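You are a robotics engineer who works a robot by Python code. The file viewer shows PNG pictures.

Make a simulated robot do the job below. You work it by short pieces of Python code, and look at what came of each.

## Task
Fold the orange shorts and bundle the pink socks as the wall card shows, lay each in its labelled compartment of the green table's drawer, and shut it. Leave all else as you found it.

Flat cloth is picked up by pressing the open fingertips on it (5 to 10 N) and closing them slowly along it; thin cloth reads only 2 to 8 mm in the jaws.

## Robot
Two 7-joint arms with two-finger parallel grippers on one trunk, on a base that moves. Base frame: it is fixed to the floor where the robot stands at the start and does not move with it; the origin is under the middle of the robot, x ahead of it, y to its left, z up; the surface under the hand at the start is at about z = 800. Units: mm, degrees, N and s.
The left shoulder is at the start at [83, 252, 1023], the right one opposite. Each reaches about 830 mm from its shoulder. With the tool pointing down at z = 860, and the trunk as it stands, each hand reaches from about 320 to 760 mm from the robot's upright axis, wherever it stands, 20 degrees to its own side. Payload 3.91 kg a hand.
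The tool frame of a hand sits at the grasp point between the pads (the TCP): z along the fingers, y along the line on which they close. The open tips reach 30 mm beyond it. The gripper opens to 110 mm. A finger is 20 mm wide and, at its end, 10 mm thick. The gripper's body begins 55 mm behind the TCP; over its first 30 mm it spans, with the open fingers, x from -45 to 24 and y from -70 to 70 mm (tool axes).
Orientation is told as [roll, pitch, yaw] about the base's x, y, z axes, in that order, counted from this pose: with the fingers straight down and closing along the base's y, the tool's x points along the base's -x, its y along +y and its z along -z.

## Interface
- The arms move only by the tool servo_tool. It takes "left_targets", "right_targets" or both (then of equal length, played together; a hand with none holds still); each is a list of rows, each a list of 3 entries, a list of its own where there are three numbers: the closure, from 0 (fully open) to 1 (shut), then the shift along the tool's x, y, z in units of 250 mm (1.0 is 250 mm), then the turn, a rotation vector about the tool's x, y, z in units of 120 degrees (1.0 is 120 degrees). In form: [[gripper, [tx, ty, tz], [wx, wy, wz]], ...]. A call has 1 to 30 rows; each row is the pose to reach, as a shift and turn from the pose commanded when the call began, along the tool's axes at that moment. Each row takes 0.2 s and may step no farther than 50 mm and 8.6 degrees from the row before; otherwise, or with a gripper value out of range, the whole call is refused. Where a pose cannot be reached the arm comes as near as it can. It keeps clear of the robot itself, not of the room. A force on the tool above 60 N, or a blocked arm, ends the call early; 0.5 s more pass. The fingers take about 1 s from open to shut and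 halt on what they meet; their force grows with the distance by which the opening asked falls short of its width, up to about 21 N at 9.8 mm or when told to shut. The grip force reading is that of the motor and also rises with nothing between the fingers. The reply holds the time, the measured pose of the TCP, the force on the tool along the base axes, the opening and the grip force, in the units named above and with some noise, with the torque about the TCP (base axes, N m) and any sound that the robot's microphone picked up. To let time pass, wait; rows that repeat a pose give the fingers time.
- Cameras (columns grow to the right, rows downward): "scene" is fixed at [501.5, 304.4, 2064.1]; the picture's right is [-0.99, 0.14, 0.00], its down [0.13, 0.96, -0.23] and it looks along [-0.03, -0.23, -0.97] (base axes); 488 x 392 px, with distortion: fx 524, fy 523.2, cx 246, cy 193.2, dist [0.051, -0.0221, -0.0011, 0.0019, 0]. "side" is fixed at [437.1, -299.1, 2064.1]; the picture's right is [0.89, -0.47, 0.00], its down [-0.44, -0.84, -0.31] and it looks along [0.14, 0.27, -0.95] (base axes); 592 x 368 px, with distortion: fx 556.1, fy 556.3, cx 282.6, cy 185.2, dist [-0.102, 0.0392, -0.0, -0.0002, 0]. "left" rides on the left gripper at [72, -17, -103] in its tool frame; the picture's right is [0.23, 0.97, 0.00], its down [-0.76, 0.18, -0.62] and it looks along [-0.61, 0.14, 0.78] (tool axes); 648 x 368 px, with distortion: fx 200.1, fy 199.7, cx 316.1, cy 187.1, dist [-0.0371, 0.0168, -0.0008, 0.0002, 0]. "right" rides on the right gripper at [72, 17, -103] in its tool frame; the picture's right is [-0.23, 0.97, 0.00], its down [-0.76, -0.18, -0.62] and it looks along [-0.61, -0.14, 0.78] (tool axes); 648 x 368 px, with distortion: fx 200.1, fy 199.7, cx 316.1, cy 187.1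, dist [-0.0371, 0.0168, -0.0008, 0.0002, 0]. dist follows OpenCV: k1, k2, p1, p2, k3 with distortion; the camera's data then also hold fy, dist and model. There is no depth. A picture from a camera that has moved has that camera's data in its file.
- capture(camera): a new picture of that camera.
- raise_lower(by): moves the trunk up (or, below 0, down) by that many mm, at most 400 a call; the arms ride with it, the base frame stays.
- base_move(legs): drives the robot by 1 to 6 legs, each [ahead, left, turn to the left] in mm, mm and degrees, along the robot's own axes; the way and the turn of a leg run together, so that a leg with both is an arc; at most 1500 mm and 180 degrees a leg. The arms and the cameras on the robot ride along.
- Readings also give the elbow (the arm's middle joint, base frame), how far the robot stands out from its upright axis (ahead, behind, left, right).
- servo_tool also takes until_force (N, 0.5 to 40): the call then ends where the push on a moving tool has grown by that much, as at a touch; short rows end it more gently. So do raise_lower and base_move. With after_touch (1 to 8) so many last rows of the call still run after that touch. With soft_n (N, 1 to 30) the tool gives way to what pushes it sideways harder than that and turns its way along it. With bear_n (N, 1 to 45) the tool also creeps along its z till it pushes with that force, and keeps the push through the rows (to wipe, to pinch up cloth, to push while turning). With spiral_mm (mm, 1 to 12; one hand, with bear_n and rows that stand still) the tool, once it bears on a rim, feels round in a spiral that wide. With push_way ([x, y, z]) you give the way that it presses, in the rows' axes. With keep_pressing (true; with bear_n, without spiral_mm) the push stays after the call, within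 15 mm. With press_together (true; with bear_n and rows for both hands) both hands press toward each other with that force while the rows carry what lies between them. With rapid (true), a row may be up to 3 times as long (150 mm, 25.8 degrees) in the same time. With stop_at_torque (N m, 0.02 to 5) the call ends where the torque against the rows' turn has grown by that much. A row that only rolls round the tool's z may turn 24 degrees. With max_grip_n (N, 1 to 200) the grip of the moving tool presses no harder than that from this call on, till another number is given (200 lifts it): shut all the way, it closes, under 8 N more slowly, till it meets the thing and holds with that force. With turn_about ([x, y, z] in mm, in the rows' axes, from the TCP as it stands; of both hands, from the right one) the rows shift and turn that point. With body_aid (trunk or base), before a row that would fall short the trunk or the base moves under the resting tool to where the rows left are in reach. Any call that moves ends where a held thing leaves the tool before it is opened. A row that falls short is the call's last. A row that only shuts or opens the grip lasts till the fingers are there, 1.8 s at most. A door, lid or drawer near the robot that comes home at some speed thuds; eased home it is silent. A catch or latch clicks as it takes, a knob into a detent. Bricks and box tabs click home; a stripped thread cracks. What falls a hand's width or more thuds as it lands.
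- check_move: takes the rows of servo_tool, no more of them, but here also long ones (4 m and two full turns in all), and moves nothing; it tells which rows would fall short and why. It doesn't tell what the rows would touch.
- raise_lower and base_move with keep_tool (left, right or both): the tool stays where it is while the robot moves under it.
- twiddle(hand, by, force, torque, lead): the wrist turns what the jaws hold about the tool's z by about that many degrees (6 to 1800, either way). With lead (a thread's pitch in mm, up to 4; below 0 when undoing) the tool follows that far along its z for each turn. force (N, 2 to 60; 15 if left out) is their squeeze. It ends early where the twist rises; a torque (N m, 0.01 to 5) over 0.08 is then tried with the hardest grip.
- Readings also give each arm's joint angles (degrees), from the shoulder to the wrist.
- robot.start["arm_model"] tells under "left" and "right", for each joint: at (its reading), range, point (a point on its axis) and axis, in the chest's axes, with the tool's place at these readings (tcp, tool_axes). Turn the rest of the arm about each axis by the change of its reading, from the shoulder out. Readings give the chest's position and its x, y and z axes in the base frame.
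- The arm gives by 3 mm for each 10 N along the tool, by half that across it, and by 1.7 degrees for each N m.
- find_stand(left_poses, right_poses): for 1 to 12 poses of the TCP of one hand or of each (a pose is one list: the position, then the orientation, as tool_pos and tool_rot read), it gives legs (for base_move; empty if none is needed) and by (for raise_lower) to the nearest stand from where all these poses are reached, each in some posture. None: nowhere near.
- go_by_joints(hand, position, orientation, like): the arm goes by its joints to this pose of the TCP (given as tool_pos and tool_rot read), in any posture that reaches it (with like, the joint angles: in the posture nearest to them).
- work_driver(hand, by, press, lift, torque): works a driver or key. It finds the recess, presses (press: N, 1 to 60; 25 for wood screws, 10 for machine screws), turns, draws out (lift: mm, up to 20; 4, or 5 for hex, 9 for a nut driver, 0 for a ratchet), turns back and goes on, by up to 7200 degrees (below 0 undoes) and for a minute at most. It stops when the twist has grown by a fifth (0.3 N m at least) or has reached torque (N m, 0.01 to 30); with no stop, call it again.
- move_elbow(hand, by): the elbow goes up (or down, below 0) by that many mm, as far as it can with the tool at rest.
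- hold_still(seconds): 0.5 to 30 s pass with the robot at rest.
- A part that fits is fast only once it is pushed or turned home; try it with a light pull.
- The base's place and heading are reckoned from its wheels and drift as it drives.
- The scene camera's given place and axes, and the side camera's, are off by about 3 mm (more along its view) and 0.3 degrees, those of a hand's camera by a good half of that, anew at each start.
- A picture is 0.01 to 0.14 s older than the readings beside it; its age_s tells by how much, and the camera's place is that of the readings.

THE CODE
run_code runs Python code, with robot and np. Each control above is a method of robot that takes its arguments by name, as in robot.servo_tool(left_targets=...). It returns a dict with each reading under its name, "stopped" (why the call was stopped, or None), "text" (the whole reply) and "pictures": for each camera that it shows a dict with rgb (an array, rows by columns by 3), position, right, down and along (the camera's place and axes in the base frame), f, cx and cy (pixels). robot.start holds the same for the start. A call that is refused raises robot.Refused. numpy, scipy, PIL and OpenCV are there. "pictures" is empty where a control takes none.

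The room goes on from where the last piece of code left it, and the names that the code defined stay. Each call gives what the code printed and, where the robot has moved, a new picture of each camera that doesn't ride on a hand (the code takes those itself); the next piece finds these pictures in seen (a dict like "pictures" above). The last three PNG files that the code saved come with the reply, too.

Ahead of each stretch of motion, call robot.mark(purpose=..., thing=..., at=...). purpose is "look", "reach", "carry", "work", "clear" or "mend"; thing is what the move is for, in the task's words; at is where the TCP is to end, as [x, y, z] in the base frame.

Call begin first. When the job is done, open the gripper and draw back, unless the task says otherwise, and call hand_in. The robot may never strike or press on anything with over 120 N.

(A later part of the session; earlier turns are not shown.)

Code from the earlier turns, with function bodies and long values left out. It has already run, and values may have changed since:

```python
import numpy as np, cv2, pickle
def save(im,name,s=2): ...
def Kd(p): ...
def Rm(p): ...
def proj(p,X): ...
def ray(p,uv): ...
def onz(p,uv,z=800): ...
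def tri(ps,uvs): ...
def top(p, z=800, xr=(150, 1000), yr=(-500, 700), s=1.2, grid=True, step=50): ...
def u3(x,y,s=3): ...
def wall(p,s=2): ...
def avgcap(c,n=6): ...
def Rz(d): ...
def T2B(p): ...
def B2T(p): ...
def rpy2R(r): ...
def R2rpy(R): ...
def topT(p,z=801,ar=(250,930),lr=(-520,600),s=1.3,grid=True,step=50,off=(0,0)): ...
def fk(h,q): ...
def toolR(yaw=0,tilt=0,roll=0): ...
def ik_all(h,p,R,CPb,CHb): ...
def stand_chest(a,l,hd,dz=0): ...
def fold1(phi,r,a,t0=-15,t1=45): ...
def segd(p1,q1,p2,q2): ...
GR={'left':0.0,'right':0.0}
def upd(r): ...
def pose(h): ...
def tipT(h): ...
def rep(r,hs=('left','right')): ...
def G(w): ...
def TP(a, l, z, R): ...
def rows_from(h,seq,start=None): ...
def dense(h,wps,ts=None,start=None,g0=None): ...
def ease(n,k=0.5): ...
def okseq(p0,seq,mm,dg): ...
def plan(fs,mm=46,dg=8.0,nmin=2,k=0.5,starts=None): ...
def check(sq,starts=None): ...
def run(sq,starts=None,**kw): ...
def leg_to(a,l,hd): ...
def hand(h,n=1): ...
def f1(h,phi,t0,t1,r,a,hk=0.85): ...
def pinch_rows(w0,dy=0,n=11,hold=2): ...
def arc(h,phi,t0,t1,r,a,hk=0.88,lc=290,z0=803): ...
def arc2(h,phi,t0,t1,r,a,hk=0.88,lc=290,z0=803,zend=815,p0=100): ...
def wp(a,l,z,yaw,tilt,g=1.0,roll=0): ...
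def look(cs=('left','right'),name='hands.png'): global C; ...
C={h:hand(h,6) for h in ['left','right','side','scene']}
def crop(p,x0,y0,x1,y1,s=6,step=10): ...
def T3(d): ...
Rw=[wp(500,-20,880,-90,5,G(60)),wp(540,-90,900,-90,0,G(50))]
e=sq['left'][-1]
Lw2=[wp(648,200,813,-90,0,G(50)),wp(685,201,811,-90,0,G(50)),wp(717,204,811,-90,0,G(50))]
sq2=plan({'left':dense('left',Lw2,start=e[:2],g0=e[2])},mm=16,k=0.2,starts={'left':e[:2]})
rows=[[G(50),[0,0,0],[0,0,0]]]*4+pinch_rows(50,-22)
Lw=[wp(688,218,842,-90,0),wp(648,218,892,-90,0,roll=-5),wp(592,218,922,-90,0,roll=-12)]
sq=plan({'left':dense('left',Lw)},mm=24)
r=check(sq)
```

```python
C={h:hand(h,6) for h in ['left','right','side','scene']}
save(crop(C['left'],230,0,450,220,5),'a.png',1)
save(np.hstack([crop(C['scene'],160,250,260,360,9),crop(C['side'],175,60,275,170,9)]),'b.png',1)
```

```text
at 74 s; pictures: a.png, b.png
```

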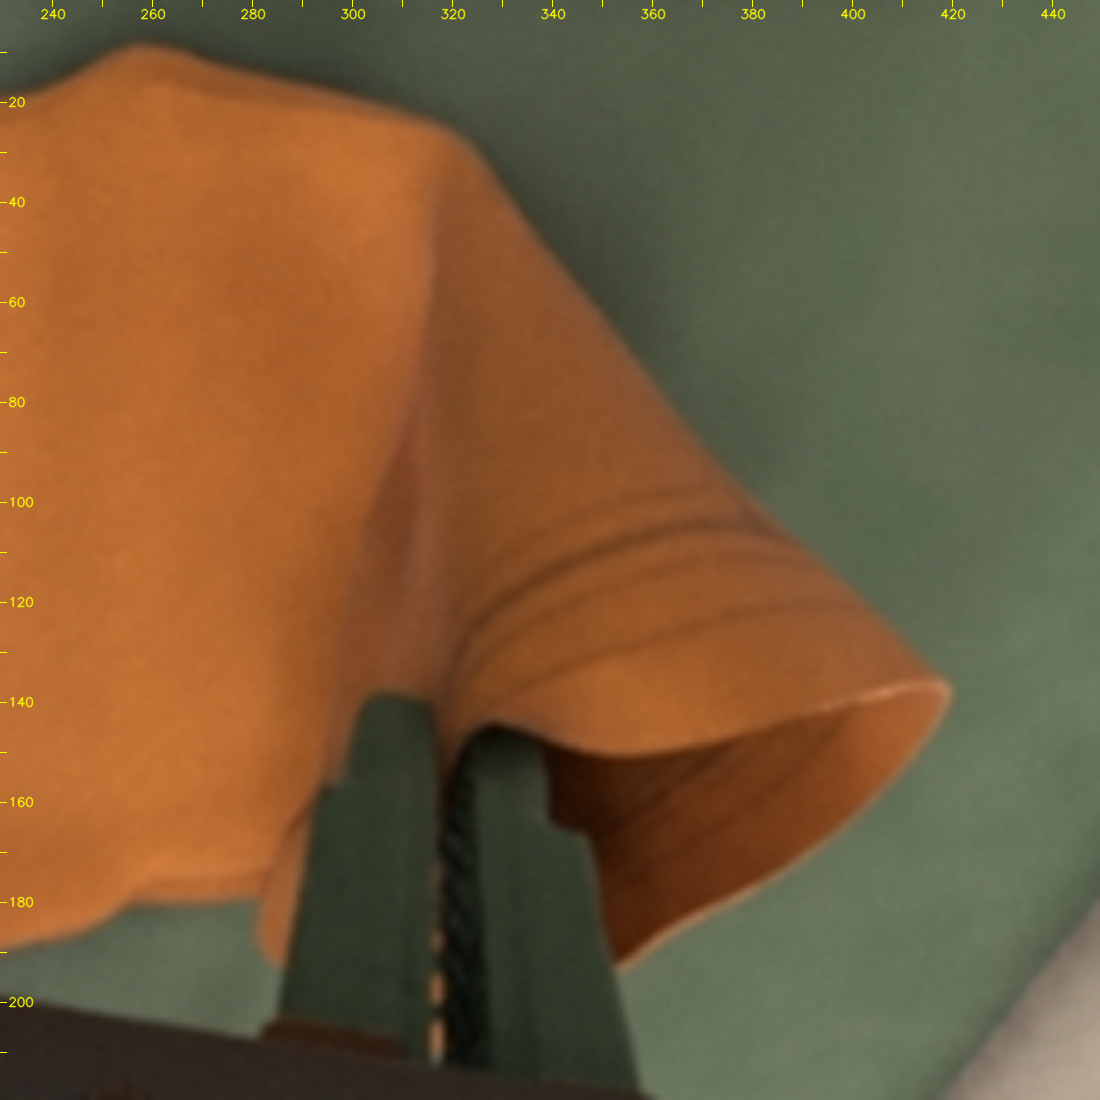

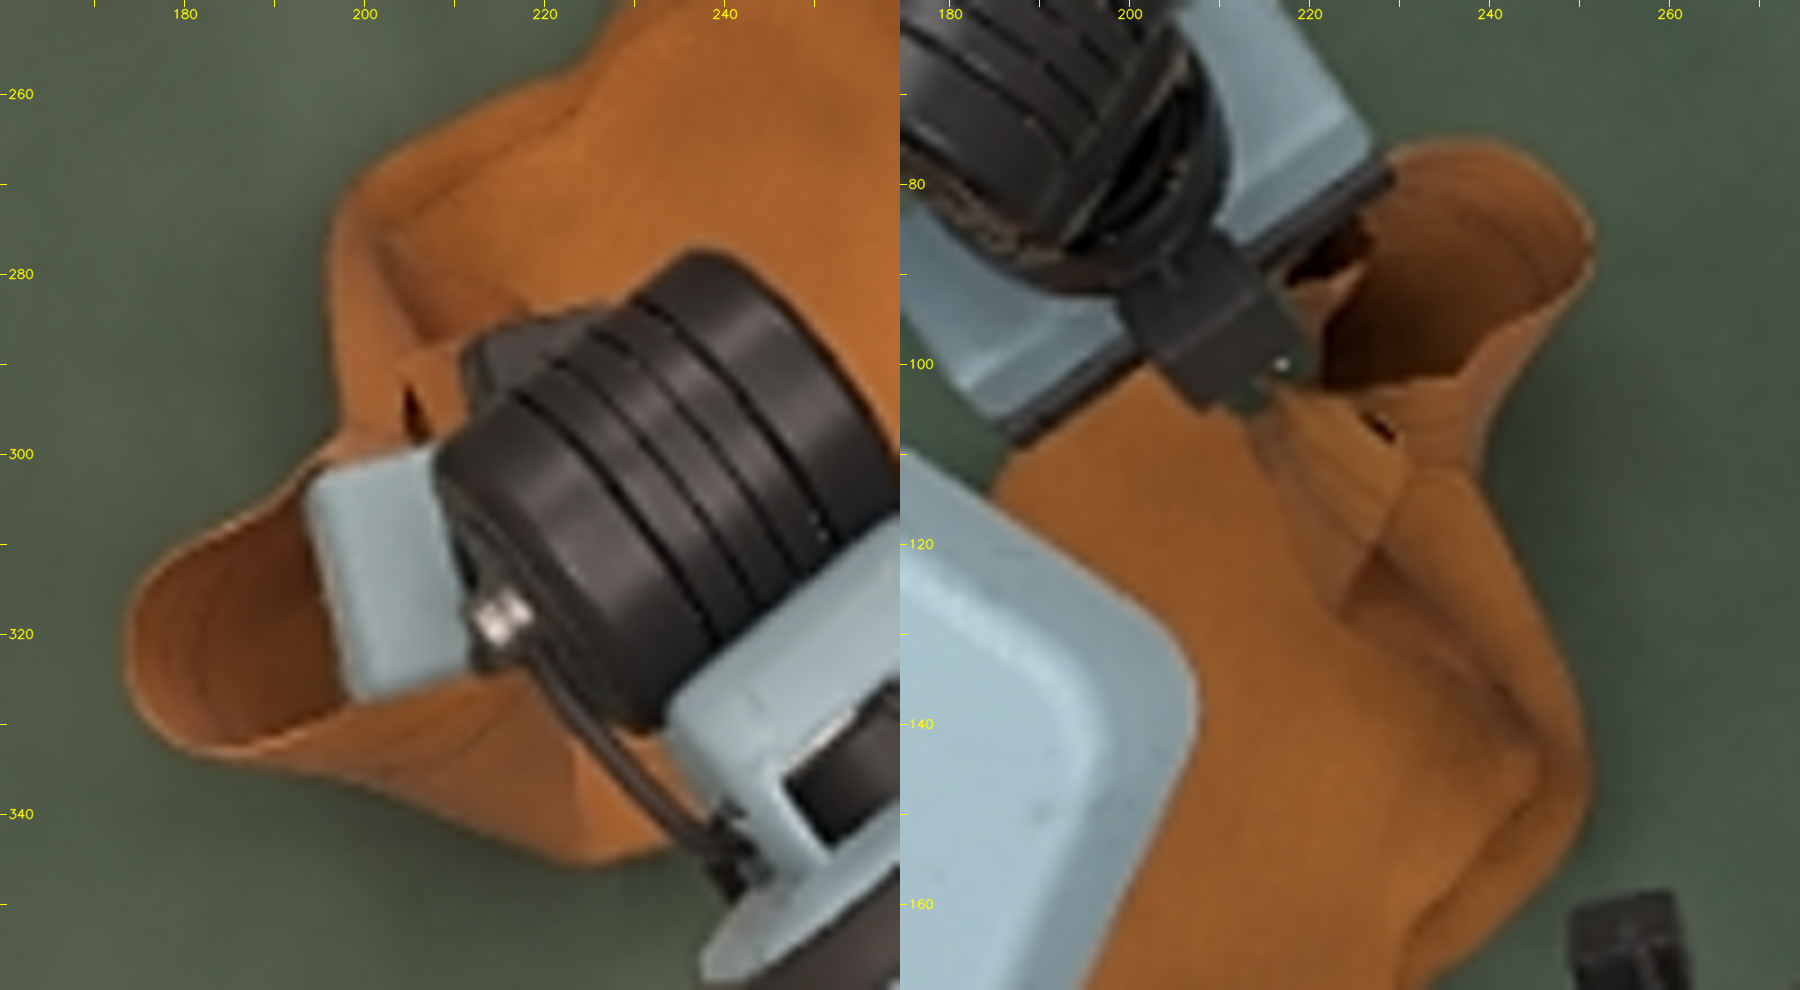

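```python
def T3(d):
    X,e=tri([C[c] for c in d],[d[c] for c in d]); return np.round(B2T(X),1),[[float(v) for v in x] for x in e]
print('far rim',T3({'left':(419,140),'scene':(173.8,321),'side':(247,79)}))
print('hole',T3({'scene':(205.5,296),'side':(228,107)}))
print('top corner',T3({'scene':(207,289),'side':(231.5,110)}))
print('lower rim kink',T3({'scene':(197,298),'side':(237,101)}))
print('top band lower corner',T3({'scene':(218,284),'side':(223.5,127)}))
print('tube kink',T3({'left':(322,27),'scene':(224,345)}))
print('right fold',T3({'scene':(198,271),'side':(251,146)}))
```

```text
far rim (array([687.3, 224.2, 901.8]), [[-6.1, 9.7], [-0.4, 6.1], [0.2, 1.5]])
hole (array([606. , 178.8, 930.2]), [[-1.0, 0.0], [-0.9, 0.3]])
top corner (array([603. , 165. , 938.9]), [[-2.9, 0.0], [-2.6, 1.0]])
lower rim kink (array([626.9, 178. , 935.7]), [[-2.4, 0.0], [-2.1, 0.8]])
top band lower corner (array([576.3, 158.1, 895.2]), [[-1.3, 0.0], [-1.1, 0.4]])
tube kink (array([594.5, 291.2, 836.9]), [[-0.9, 3.3], [0.2, 1.1]])
right fold (array([616.9, 111.4, 818.5]), [[-0.9, 0.0], [-0.8, 0.3]])
at 74 s; pictures: none, as the robot has not moved
```

```python
Lw=[wp(545,220,925,-90,0,roll=-16),wp(495,222,900,-90,0,roll=-20)]
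sq=plan({'left':dense('left',Lw)},mm=20); r=check(sq)
if 'short' not in r['text']:
    robot.mark(purpose='work',thing='orange shorts',at=[float(x) for x in sq['left'][-1][0]])
    run(sq); look()
    save(np.hstack([crop(C['scene'],170,230,300,360,7),crop(C['side'],150,70,280,200,7)]),'b.png',1)
```

```text
check 7 rows: every row is in reach
t 76.0 stopped None base [92.5, 41.3, 15.9]
  left tipT [495.  221.7 900. ] rot [20.0, 0.1, -83.6] F [0.1, 0.0, -0.2] w 3.8 gf 20.9 q [143.7, 39.9, -91.8, 134.8, 87.9, -85.6, -4.1] el [ 363.  525. 1112.]
   ["left joints allow a turn about the tool's z of: [160.0, -170.0]"]
at 77 s; pictures: scene, side, hands.png, b.png
```

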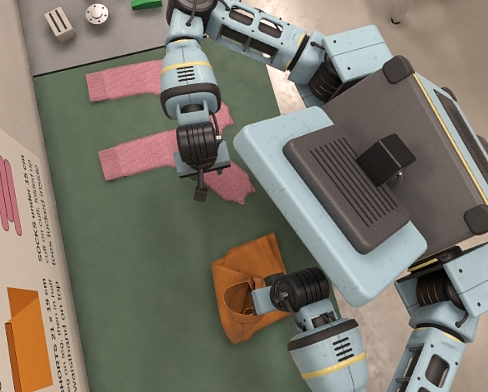

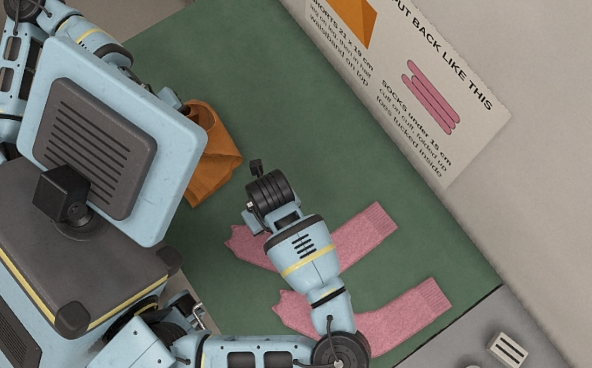

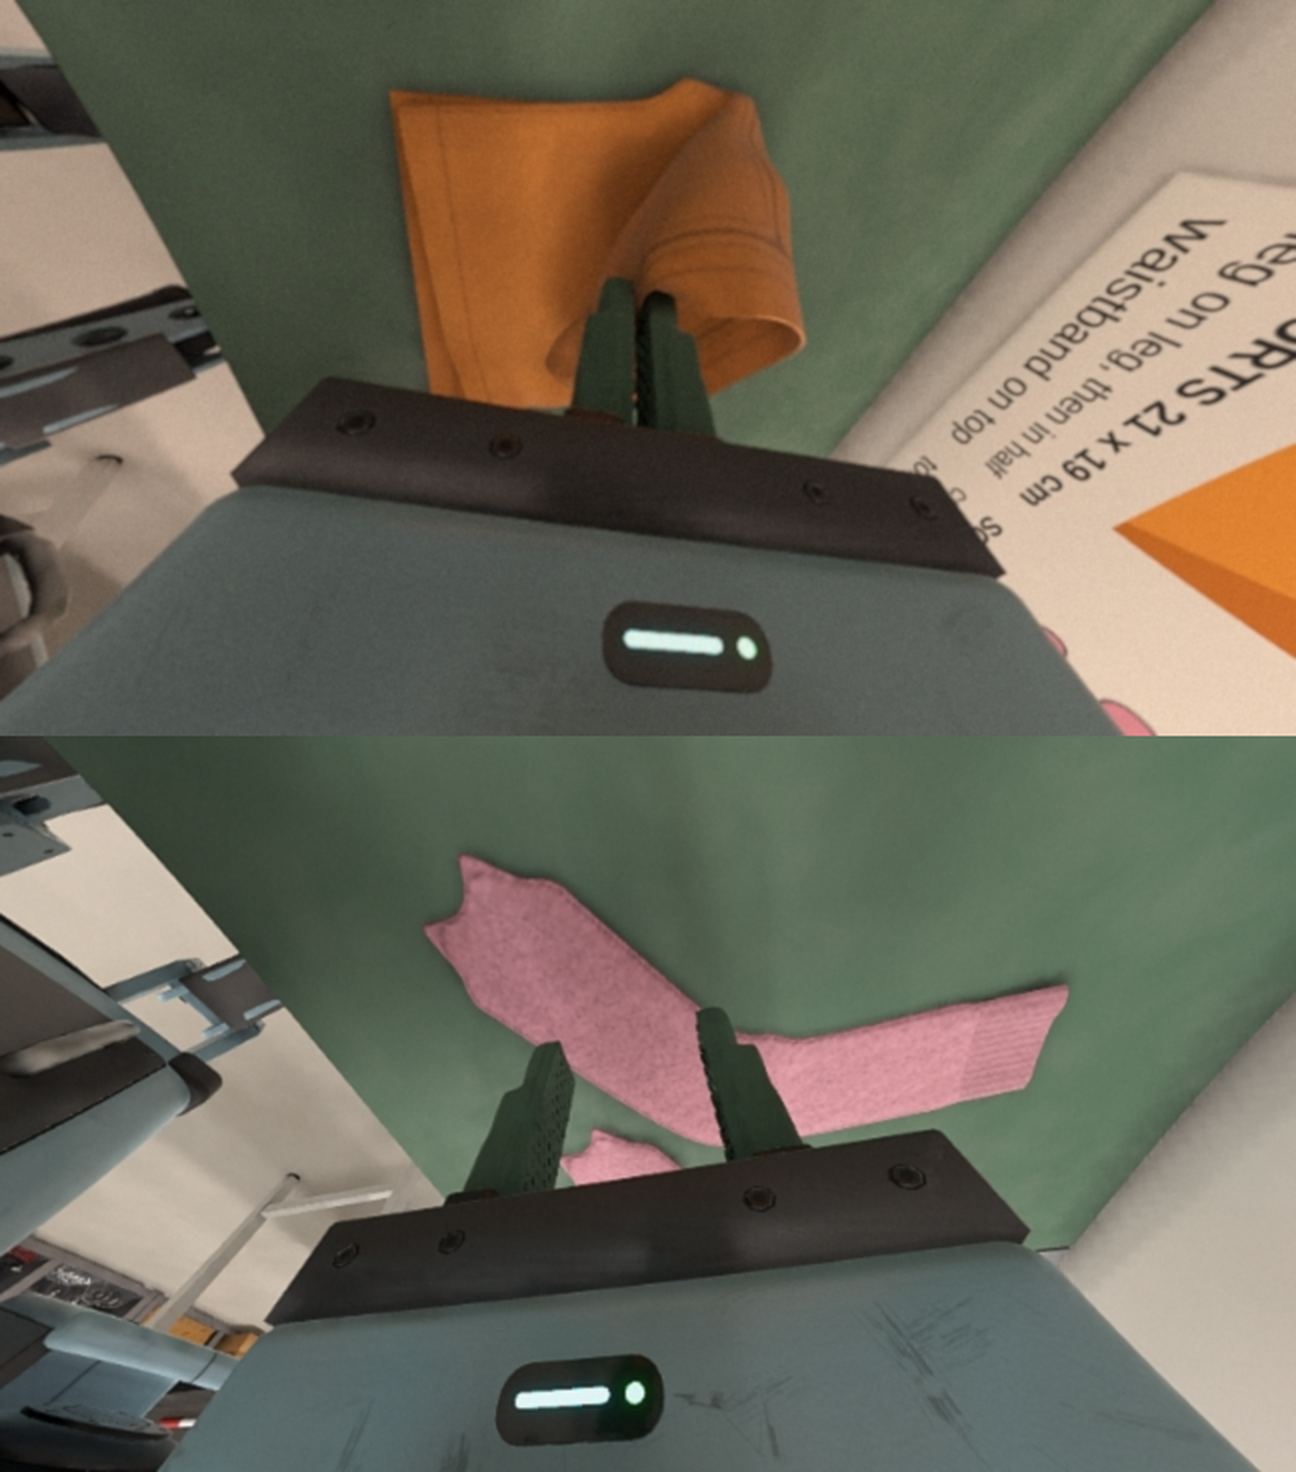

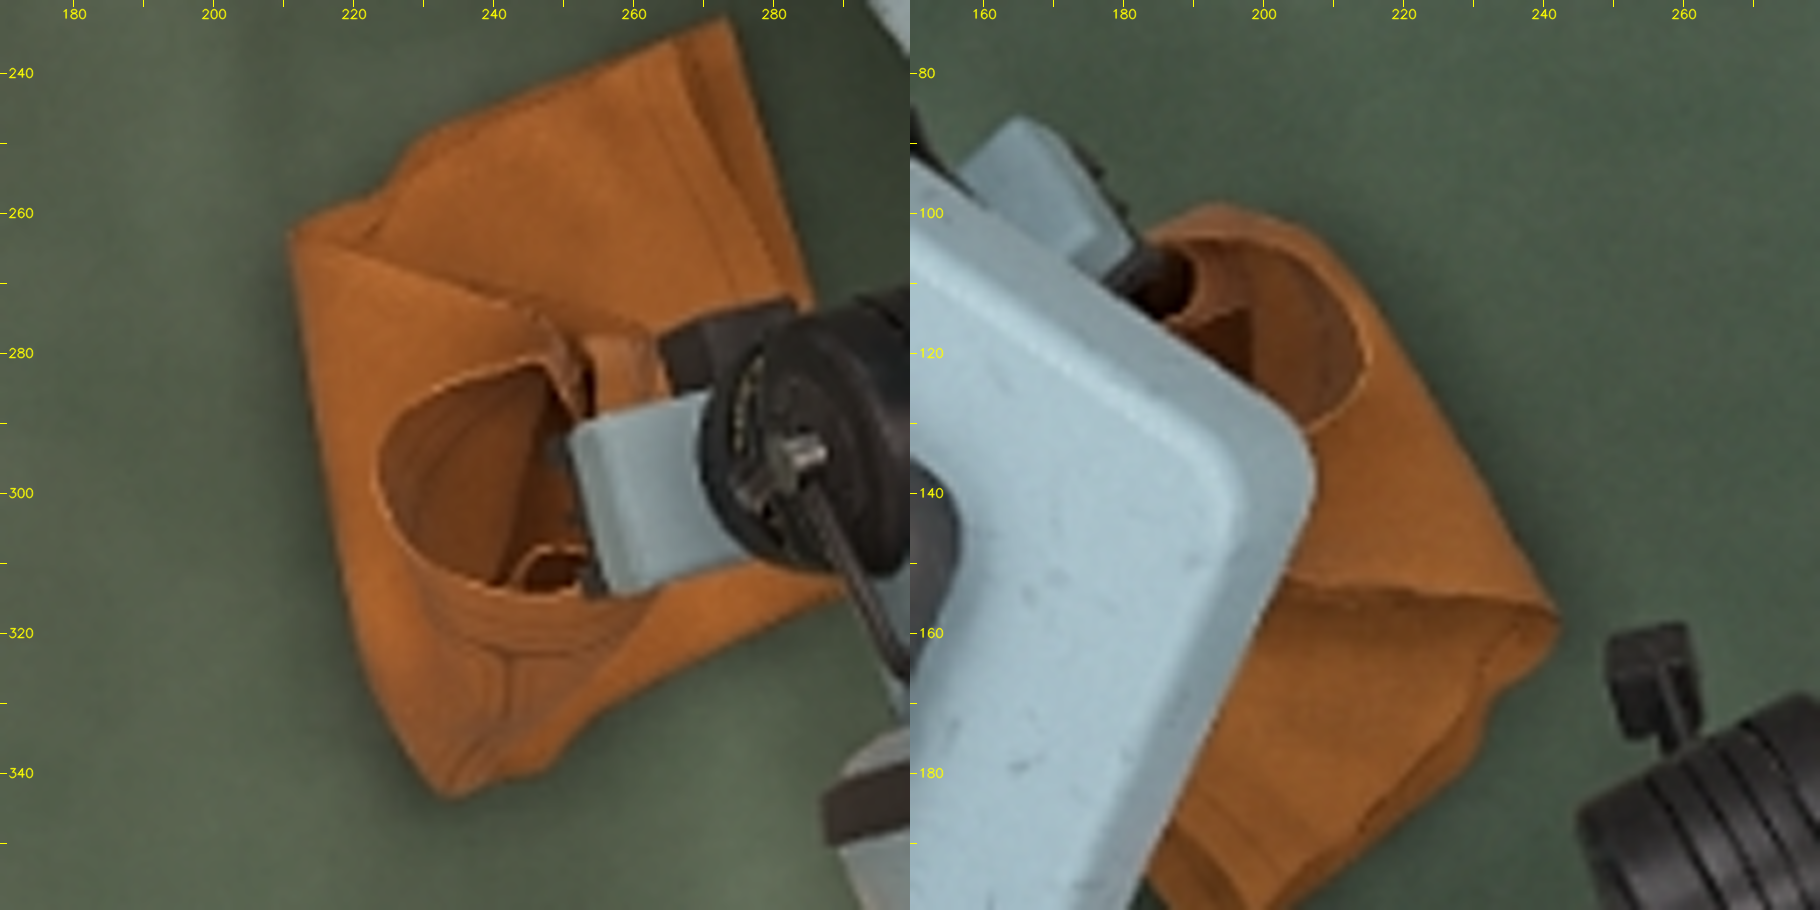

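```python
lg=leg_to(100,-235,0); print(lg)
robot.mark(purpose='work',thing='orange shorts',at=[float(x) for x in pose('left')[0]])
r=robot.base_move(legs=[lg],keep_tool='left'); rep(r); look()
save(np.hstack([topT(C[c],ar=(330,650),lr=(20,340),s=2,z=810,step=20) for c in ['side','scene','left']]),'b.png',1)
for rl in [30,40,50]:
    check({'left':[wp(460,222,870,-90,0,roll=-rl*0.8),wp(430,222,835,-90,0,roll=-rl),wp(370,222,850,-90,0,roll=-rl*0.7)]})
```

```text
[-18.565154581968066, -265.41058051702566, -9.5]
t 82.3 stopped None base [127.9, -222.9, 6.5]
  left tipT [493.8 219.6 899.9] rot [20.1, 0.1, -83.4] F [-0.1, -0.2, -0.7] w 3.8 gf 21.0 q [144.1, 100.4, -89.5, 130.8, 89.9, -89.9, -59.6] el [ 154.  348. 1011.]
  right tipT [ 517.4 -429.   900.4] rot [0.0, -0.2, -93.2] F [-0.2, 0.1, 0.2] w 48.8 gf 0.0 q [140.4, 48.7, -88.9, 124.3, -74.1, 94.9, -3.9] el [ 419. -718. 1087.]
check 3 rows: left hand would fall short: row 2, 3 (row 2: joint 4 at its end (1 is at the shoulder); short by 13.0 mm and 2.0 degrees; the last pose is in reach with the trunk moved by -100.0 mm; with body_aid the robot looks for a place from which the rows are in reach)
check 3 rows: left hand would fall short: row 2, 3 (row 2: joint 4 at its end (1 is at the shoulder); short by 40.0 mm and 6.0 degrees; the last pose is in reach with the trunk moved by -150.0 mm; with body_aid the robot looks for a place from which the rows are in reach)
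check 3 rows: left hand would fall short: row 1, 2, 3 (row 1: joint 4 at its end (1 is at the shoulder); short by 9.0 mm and 3.0 degrees; the last pose is in reach with the trunk moved by -150.0 mm; with body_aid the robot looks for a place from which the rows are in reach)
at 83 s; pictures: scene, side, hands.png, b.png
```

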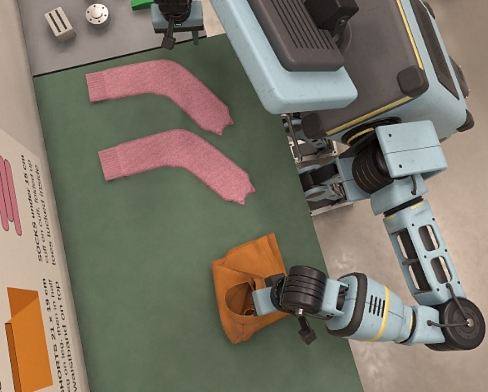

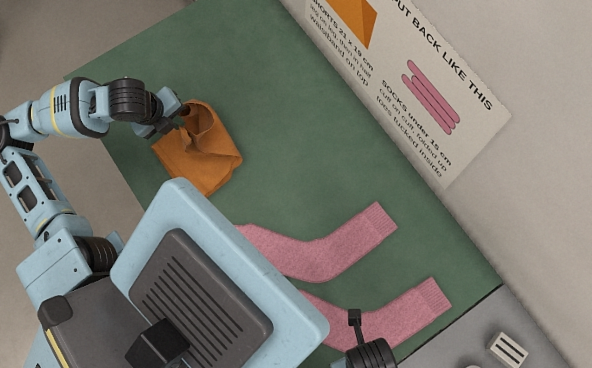

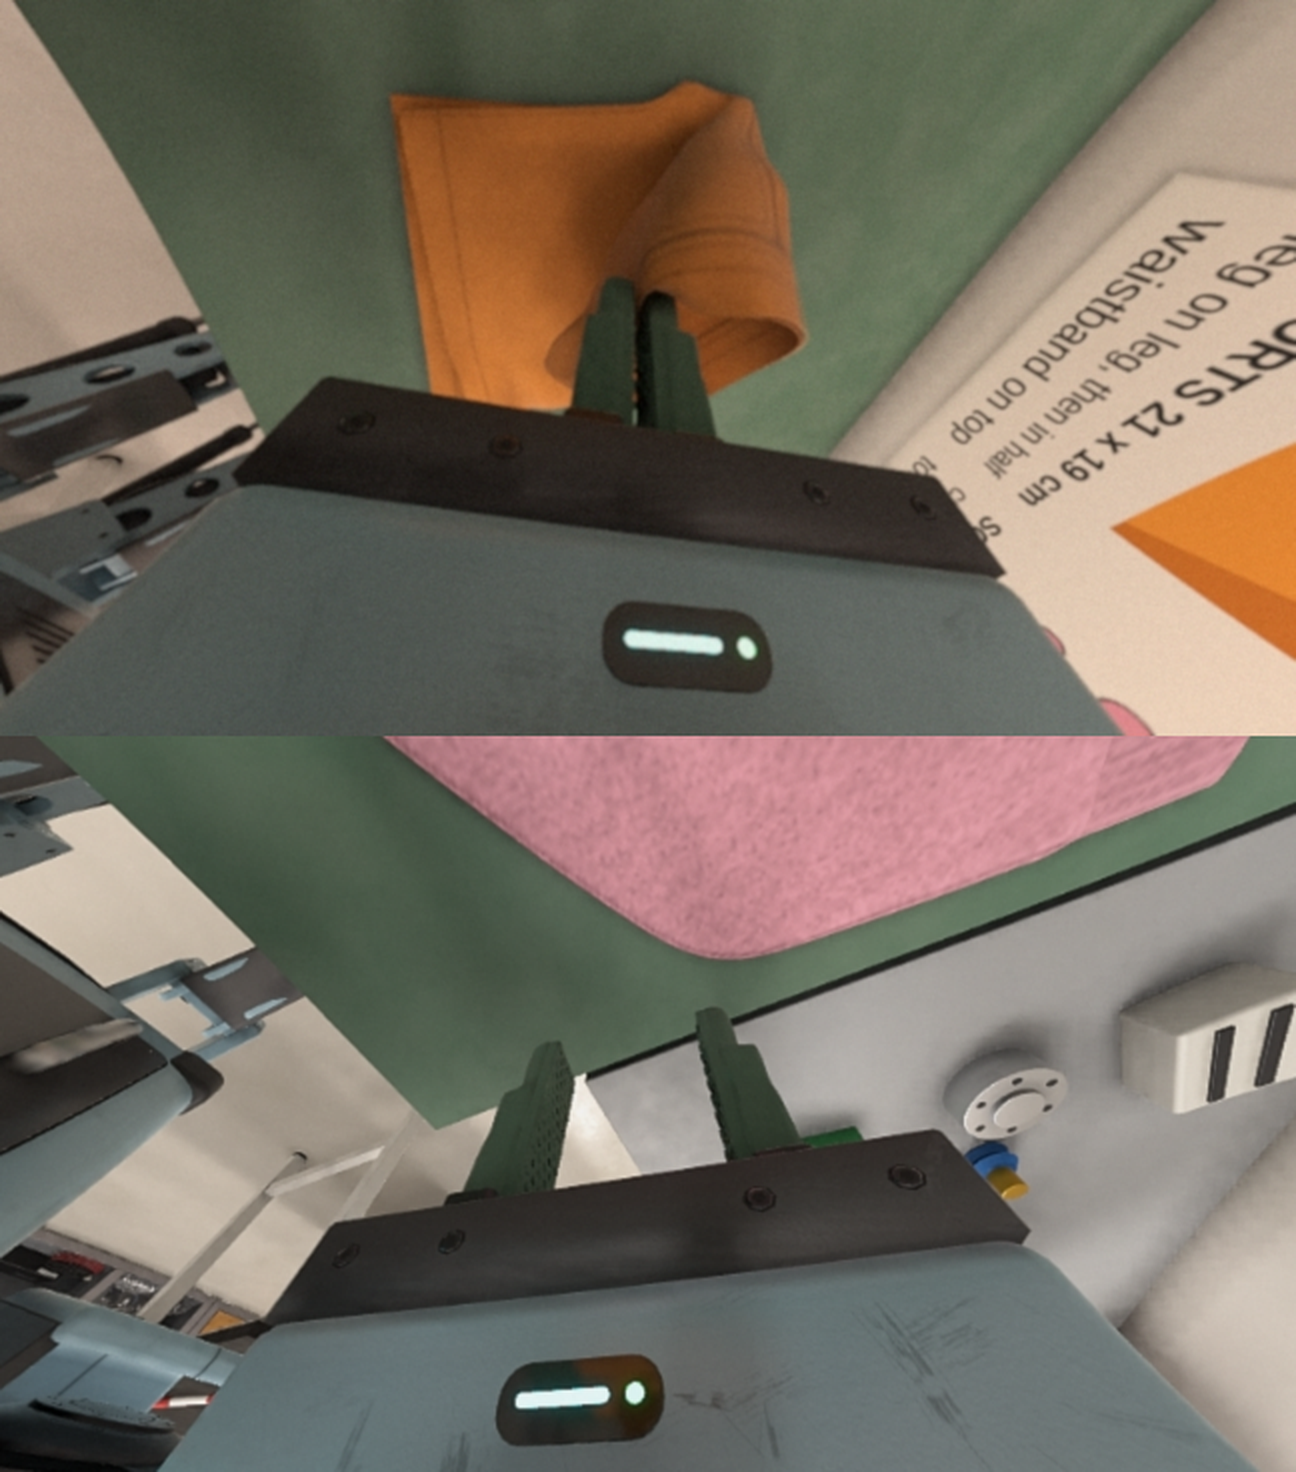

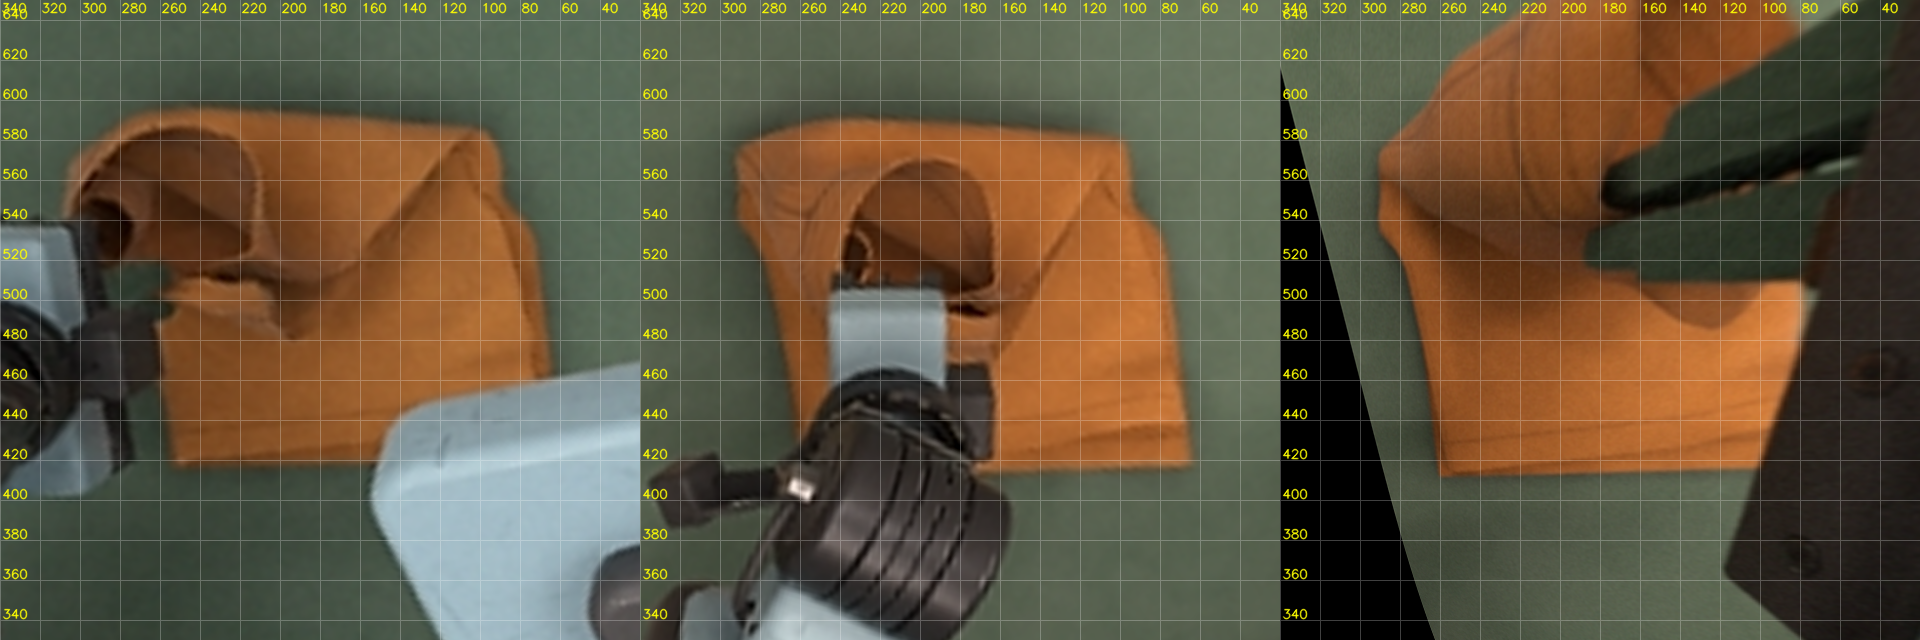

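```python
Lw=[wp(465,225,878,-90,0,roll=-24),wp(440,227,853,-90,-3,roll=-26),wp(428,228,834,-90,-5,roll=-27)]
sq=plan({'left':dense('left',Lw)},mm=16); r=check(sq)
if 'short' not in r['text']:
    robot.mark(purpose='work',thing='orange shorts',at=[float(x) for x in sq['left'][-1][0]])
    run(sq); look()
    save(np.hstack([topT(C[c],ar=(330,650),lr=(20,340),s=2,z=815,step=20) for c in ['side','scene','left']]),'b.png',1)
```

```text
check 8 rows: every row is in reach
t 85.0 stopped None base [127.9, -222.9, 6.5]
  left tipT [428.  228.6 833.8] rot [27.1, -4.9, -83.6] F [0.4, -0.1, -0.6] w 3.8 gf 20.9 q [142.6, 123.9, -99.1, 141.0, 84.4, -74.3, -71.0] el [ 31. 307. 968.]
   ["left joints allow a turn about the tool's z of: [100.0, -240.0]"]
at 85 s; pictures: scene, side, hands.png, b.png
```

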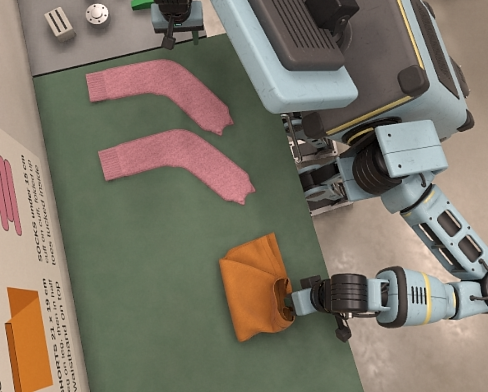

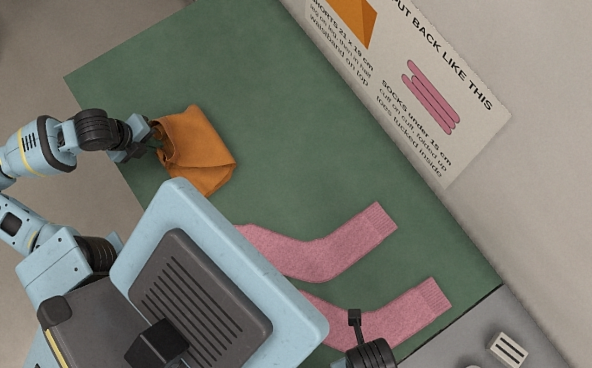

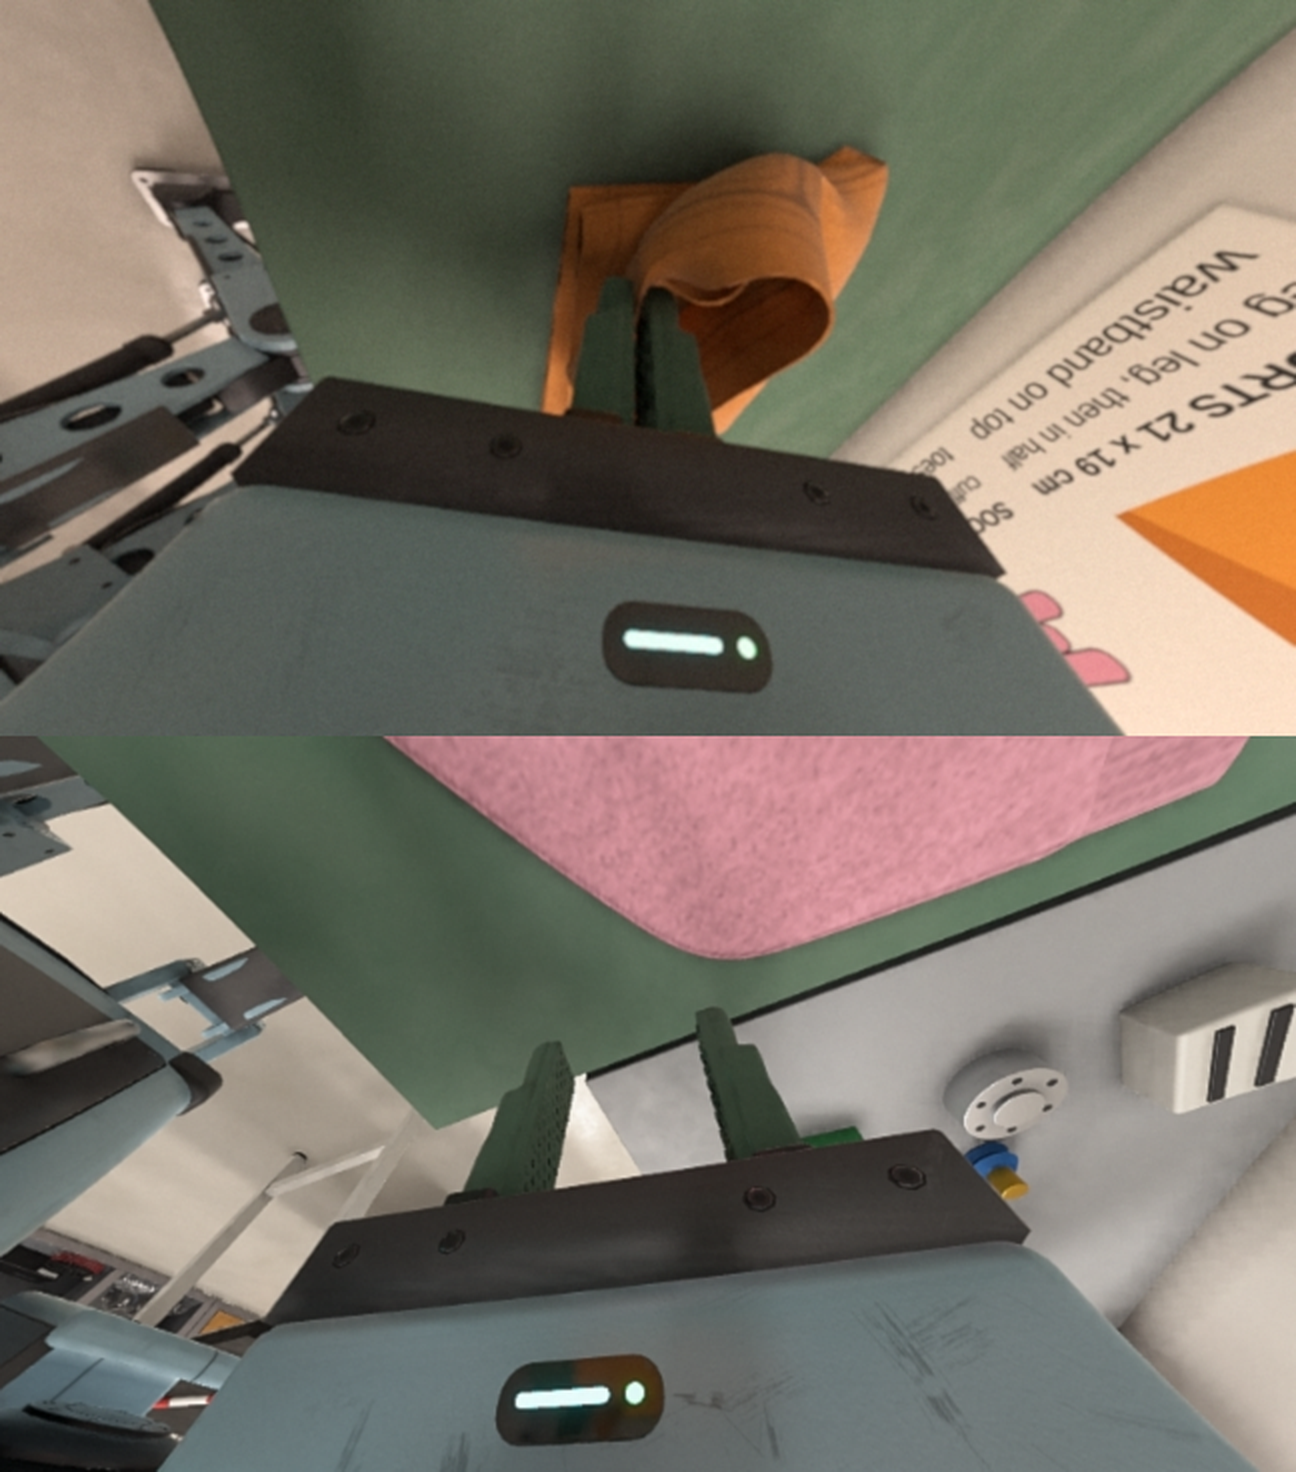

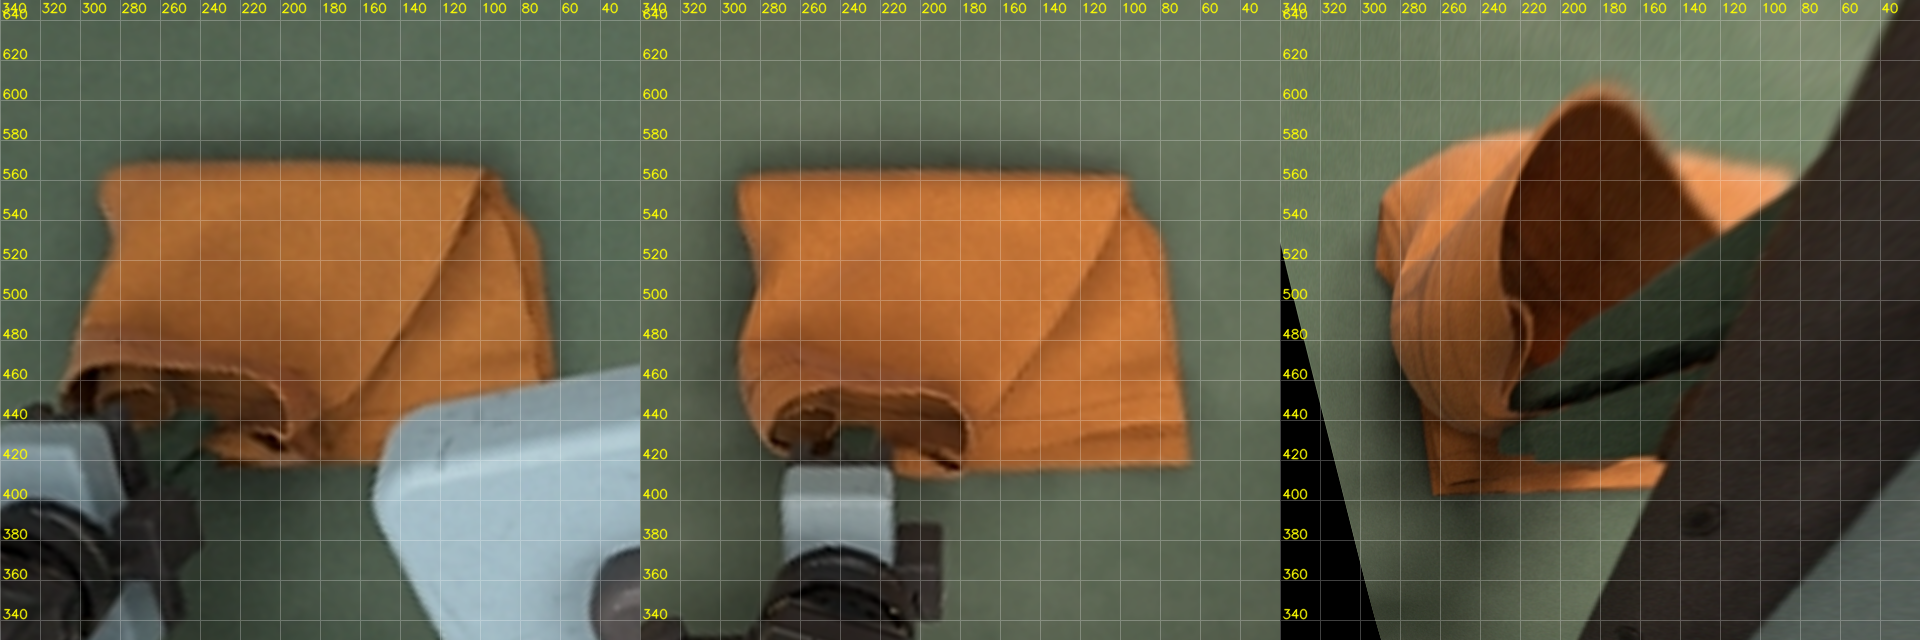

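```python
g=G(24)
Lw=[wp(398,228,832,-90,-5,g,roll=-19),wp(360,229,832,-90,-6,g,roll=-8),wp(348,232,850,-90,-6,g,roll=-4)]
sq=plan({'left':dense('left',Lw,g0=g)},mm=16); sq['left']=[(*pose('left'),g)]+sq['left']; r=check(sq)
if 'short' not in r['text']:
    robot.mark(purpose='clear',thing='orange shorts',at=[float(x) for x in sq['left'][-1][0]])
    run(sq); look()
    save(np.hstack([topT(C[c],ar=(330,650),lr=(20,340),s=2,z=815,step=20) for c in ['side','scene','left']]),'b.png',1)
```

```text
check 8 rows: every row is in reach
t 87.3 stopped None base [127.9, -222.9, 6.5]
  left tipT [347.7 231.7 850.7] rot [4.2, -5.8, -83.5] F [0.1, -0.4, -0.2] w 23.8 gf 0.0 q [137.8, 121.3, -87.3, 138.3, 100.4, -98.6, -71.2] el [ 39. 314. 989.]
   ["left joints allow a turn about the tool's z of: [100.0, -240.0]"]
at 87 s; pictures: scene, side, hands.png, b.png
```

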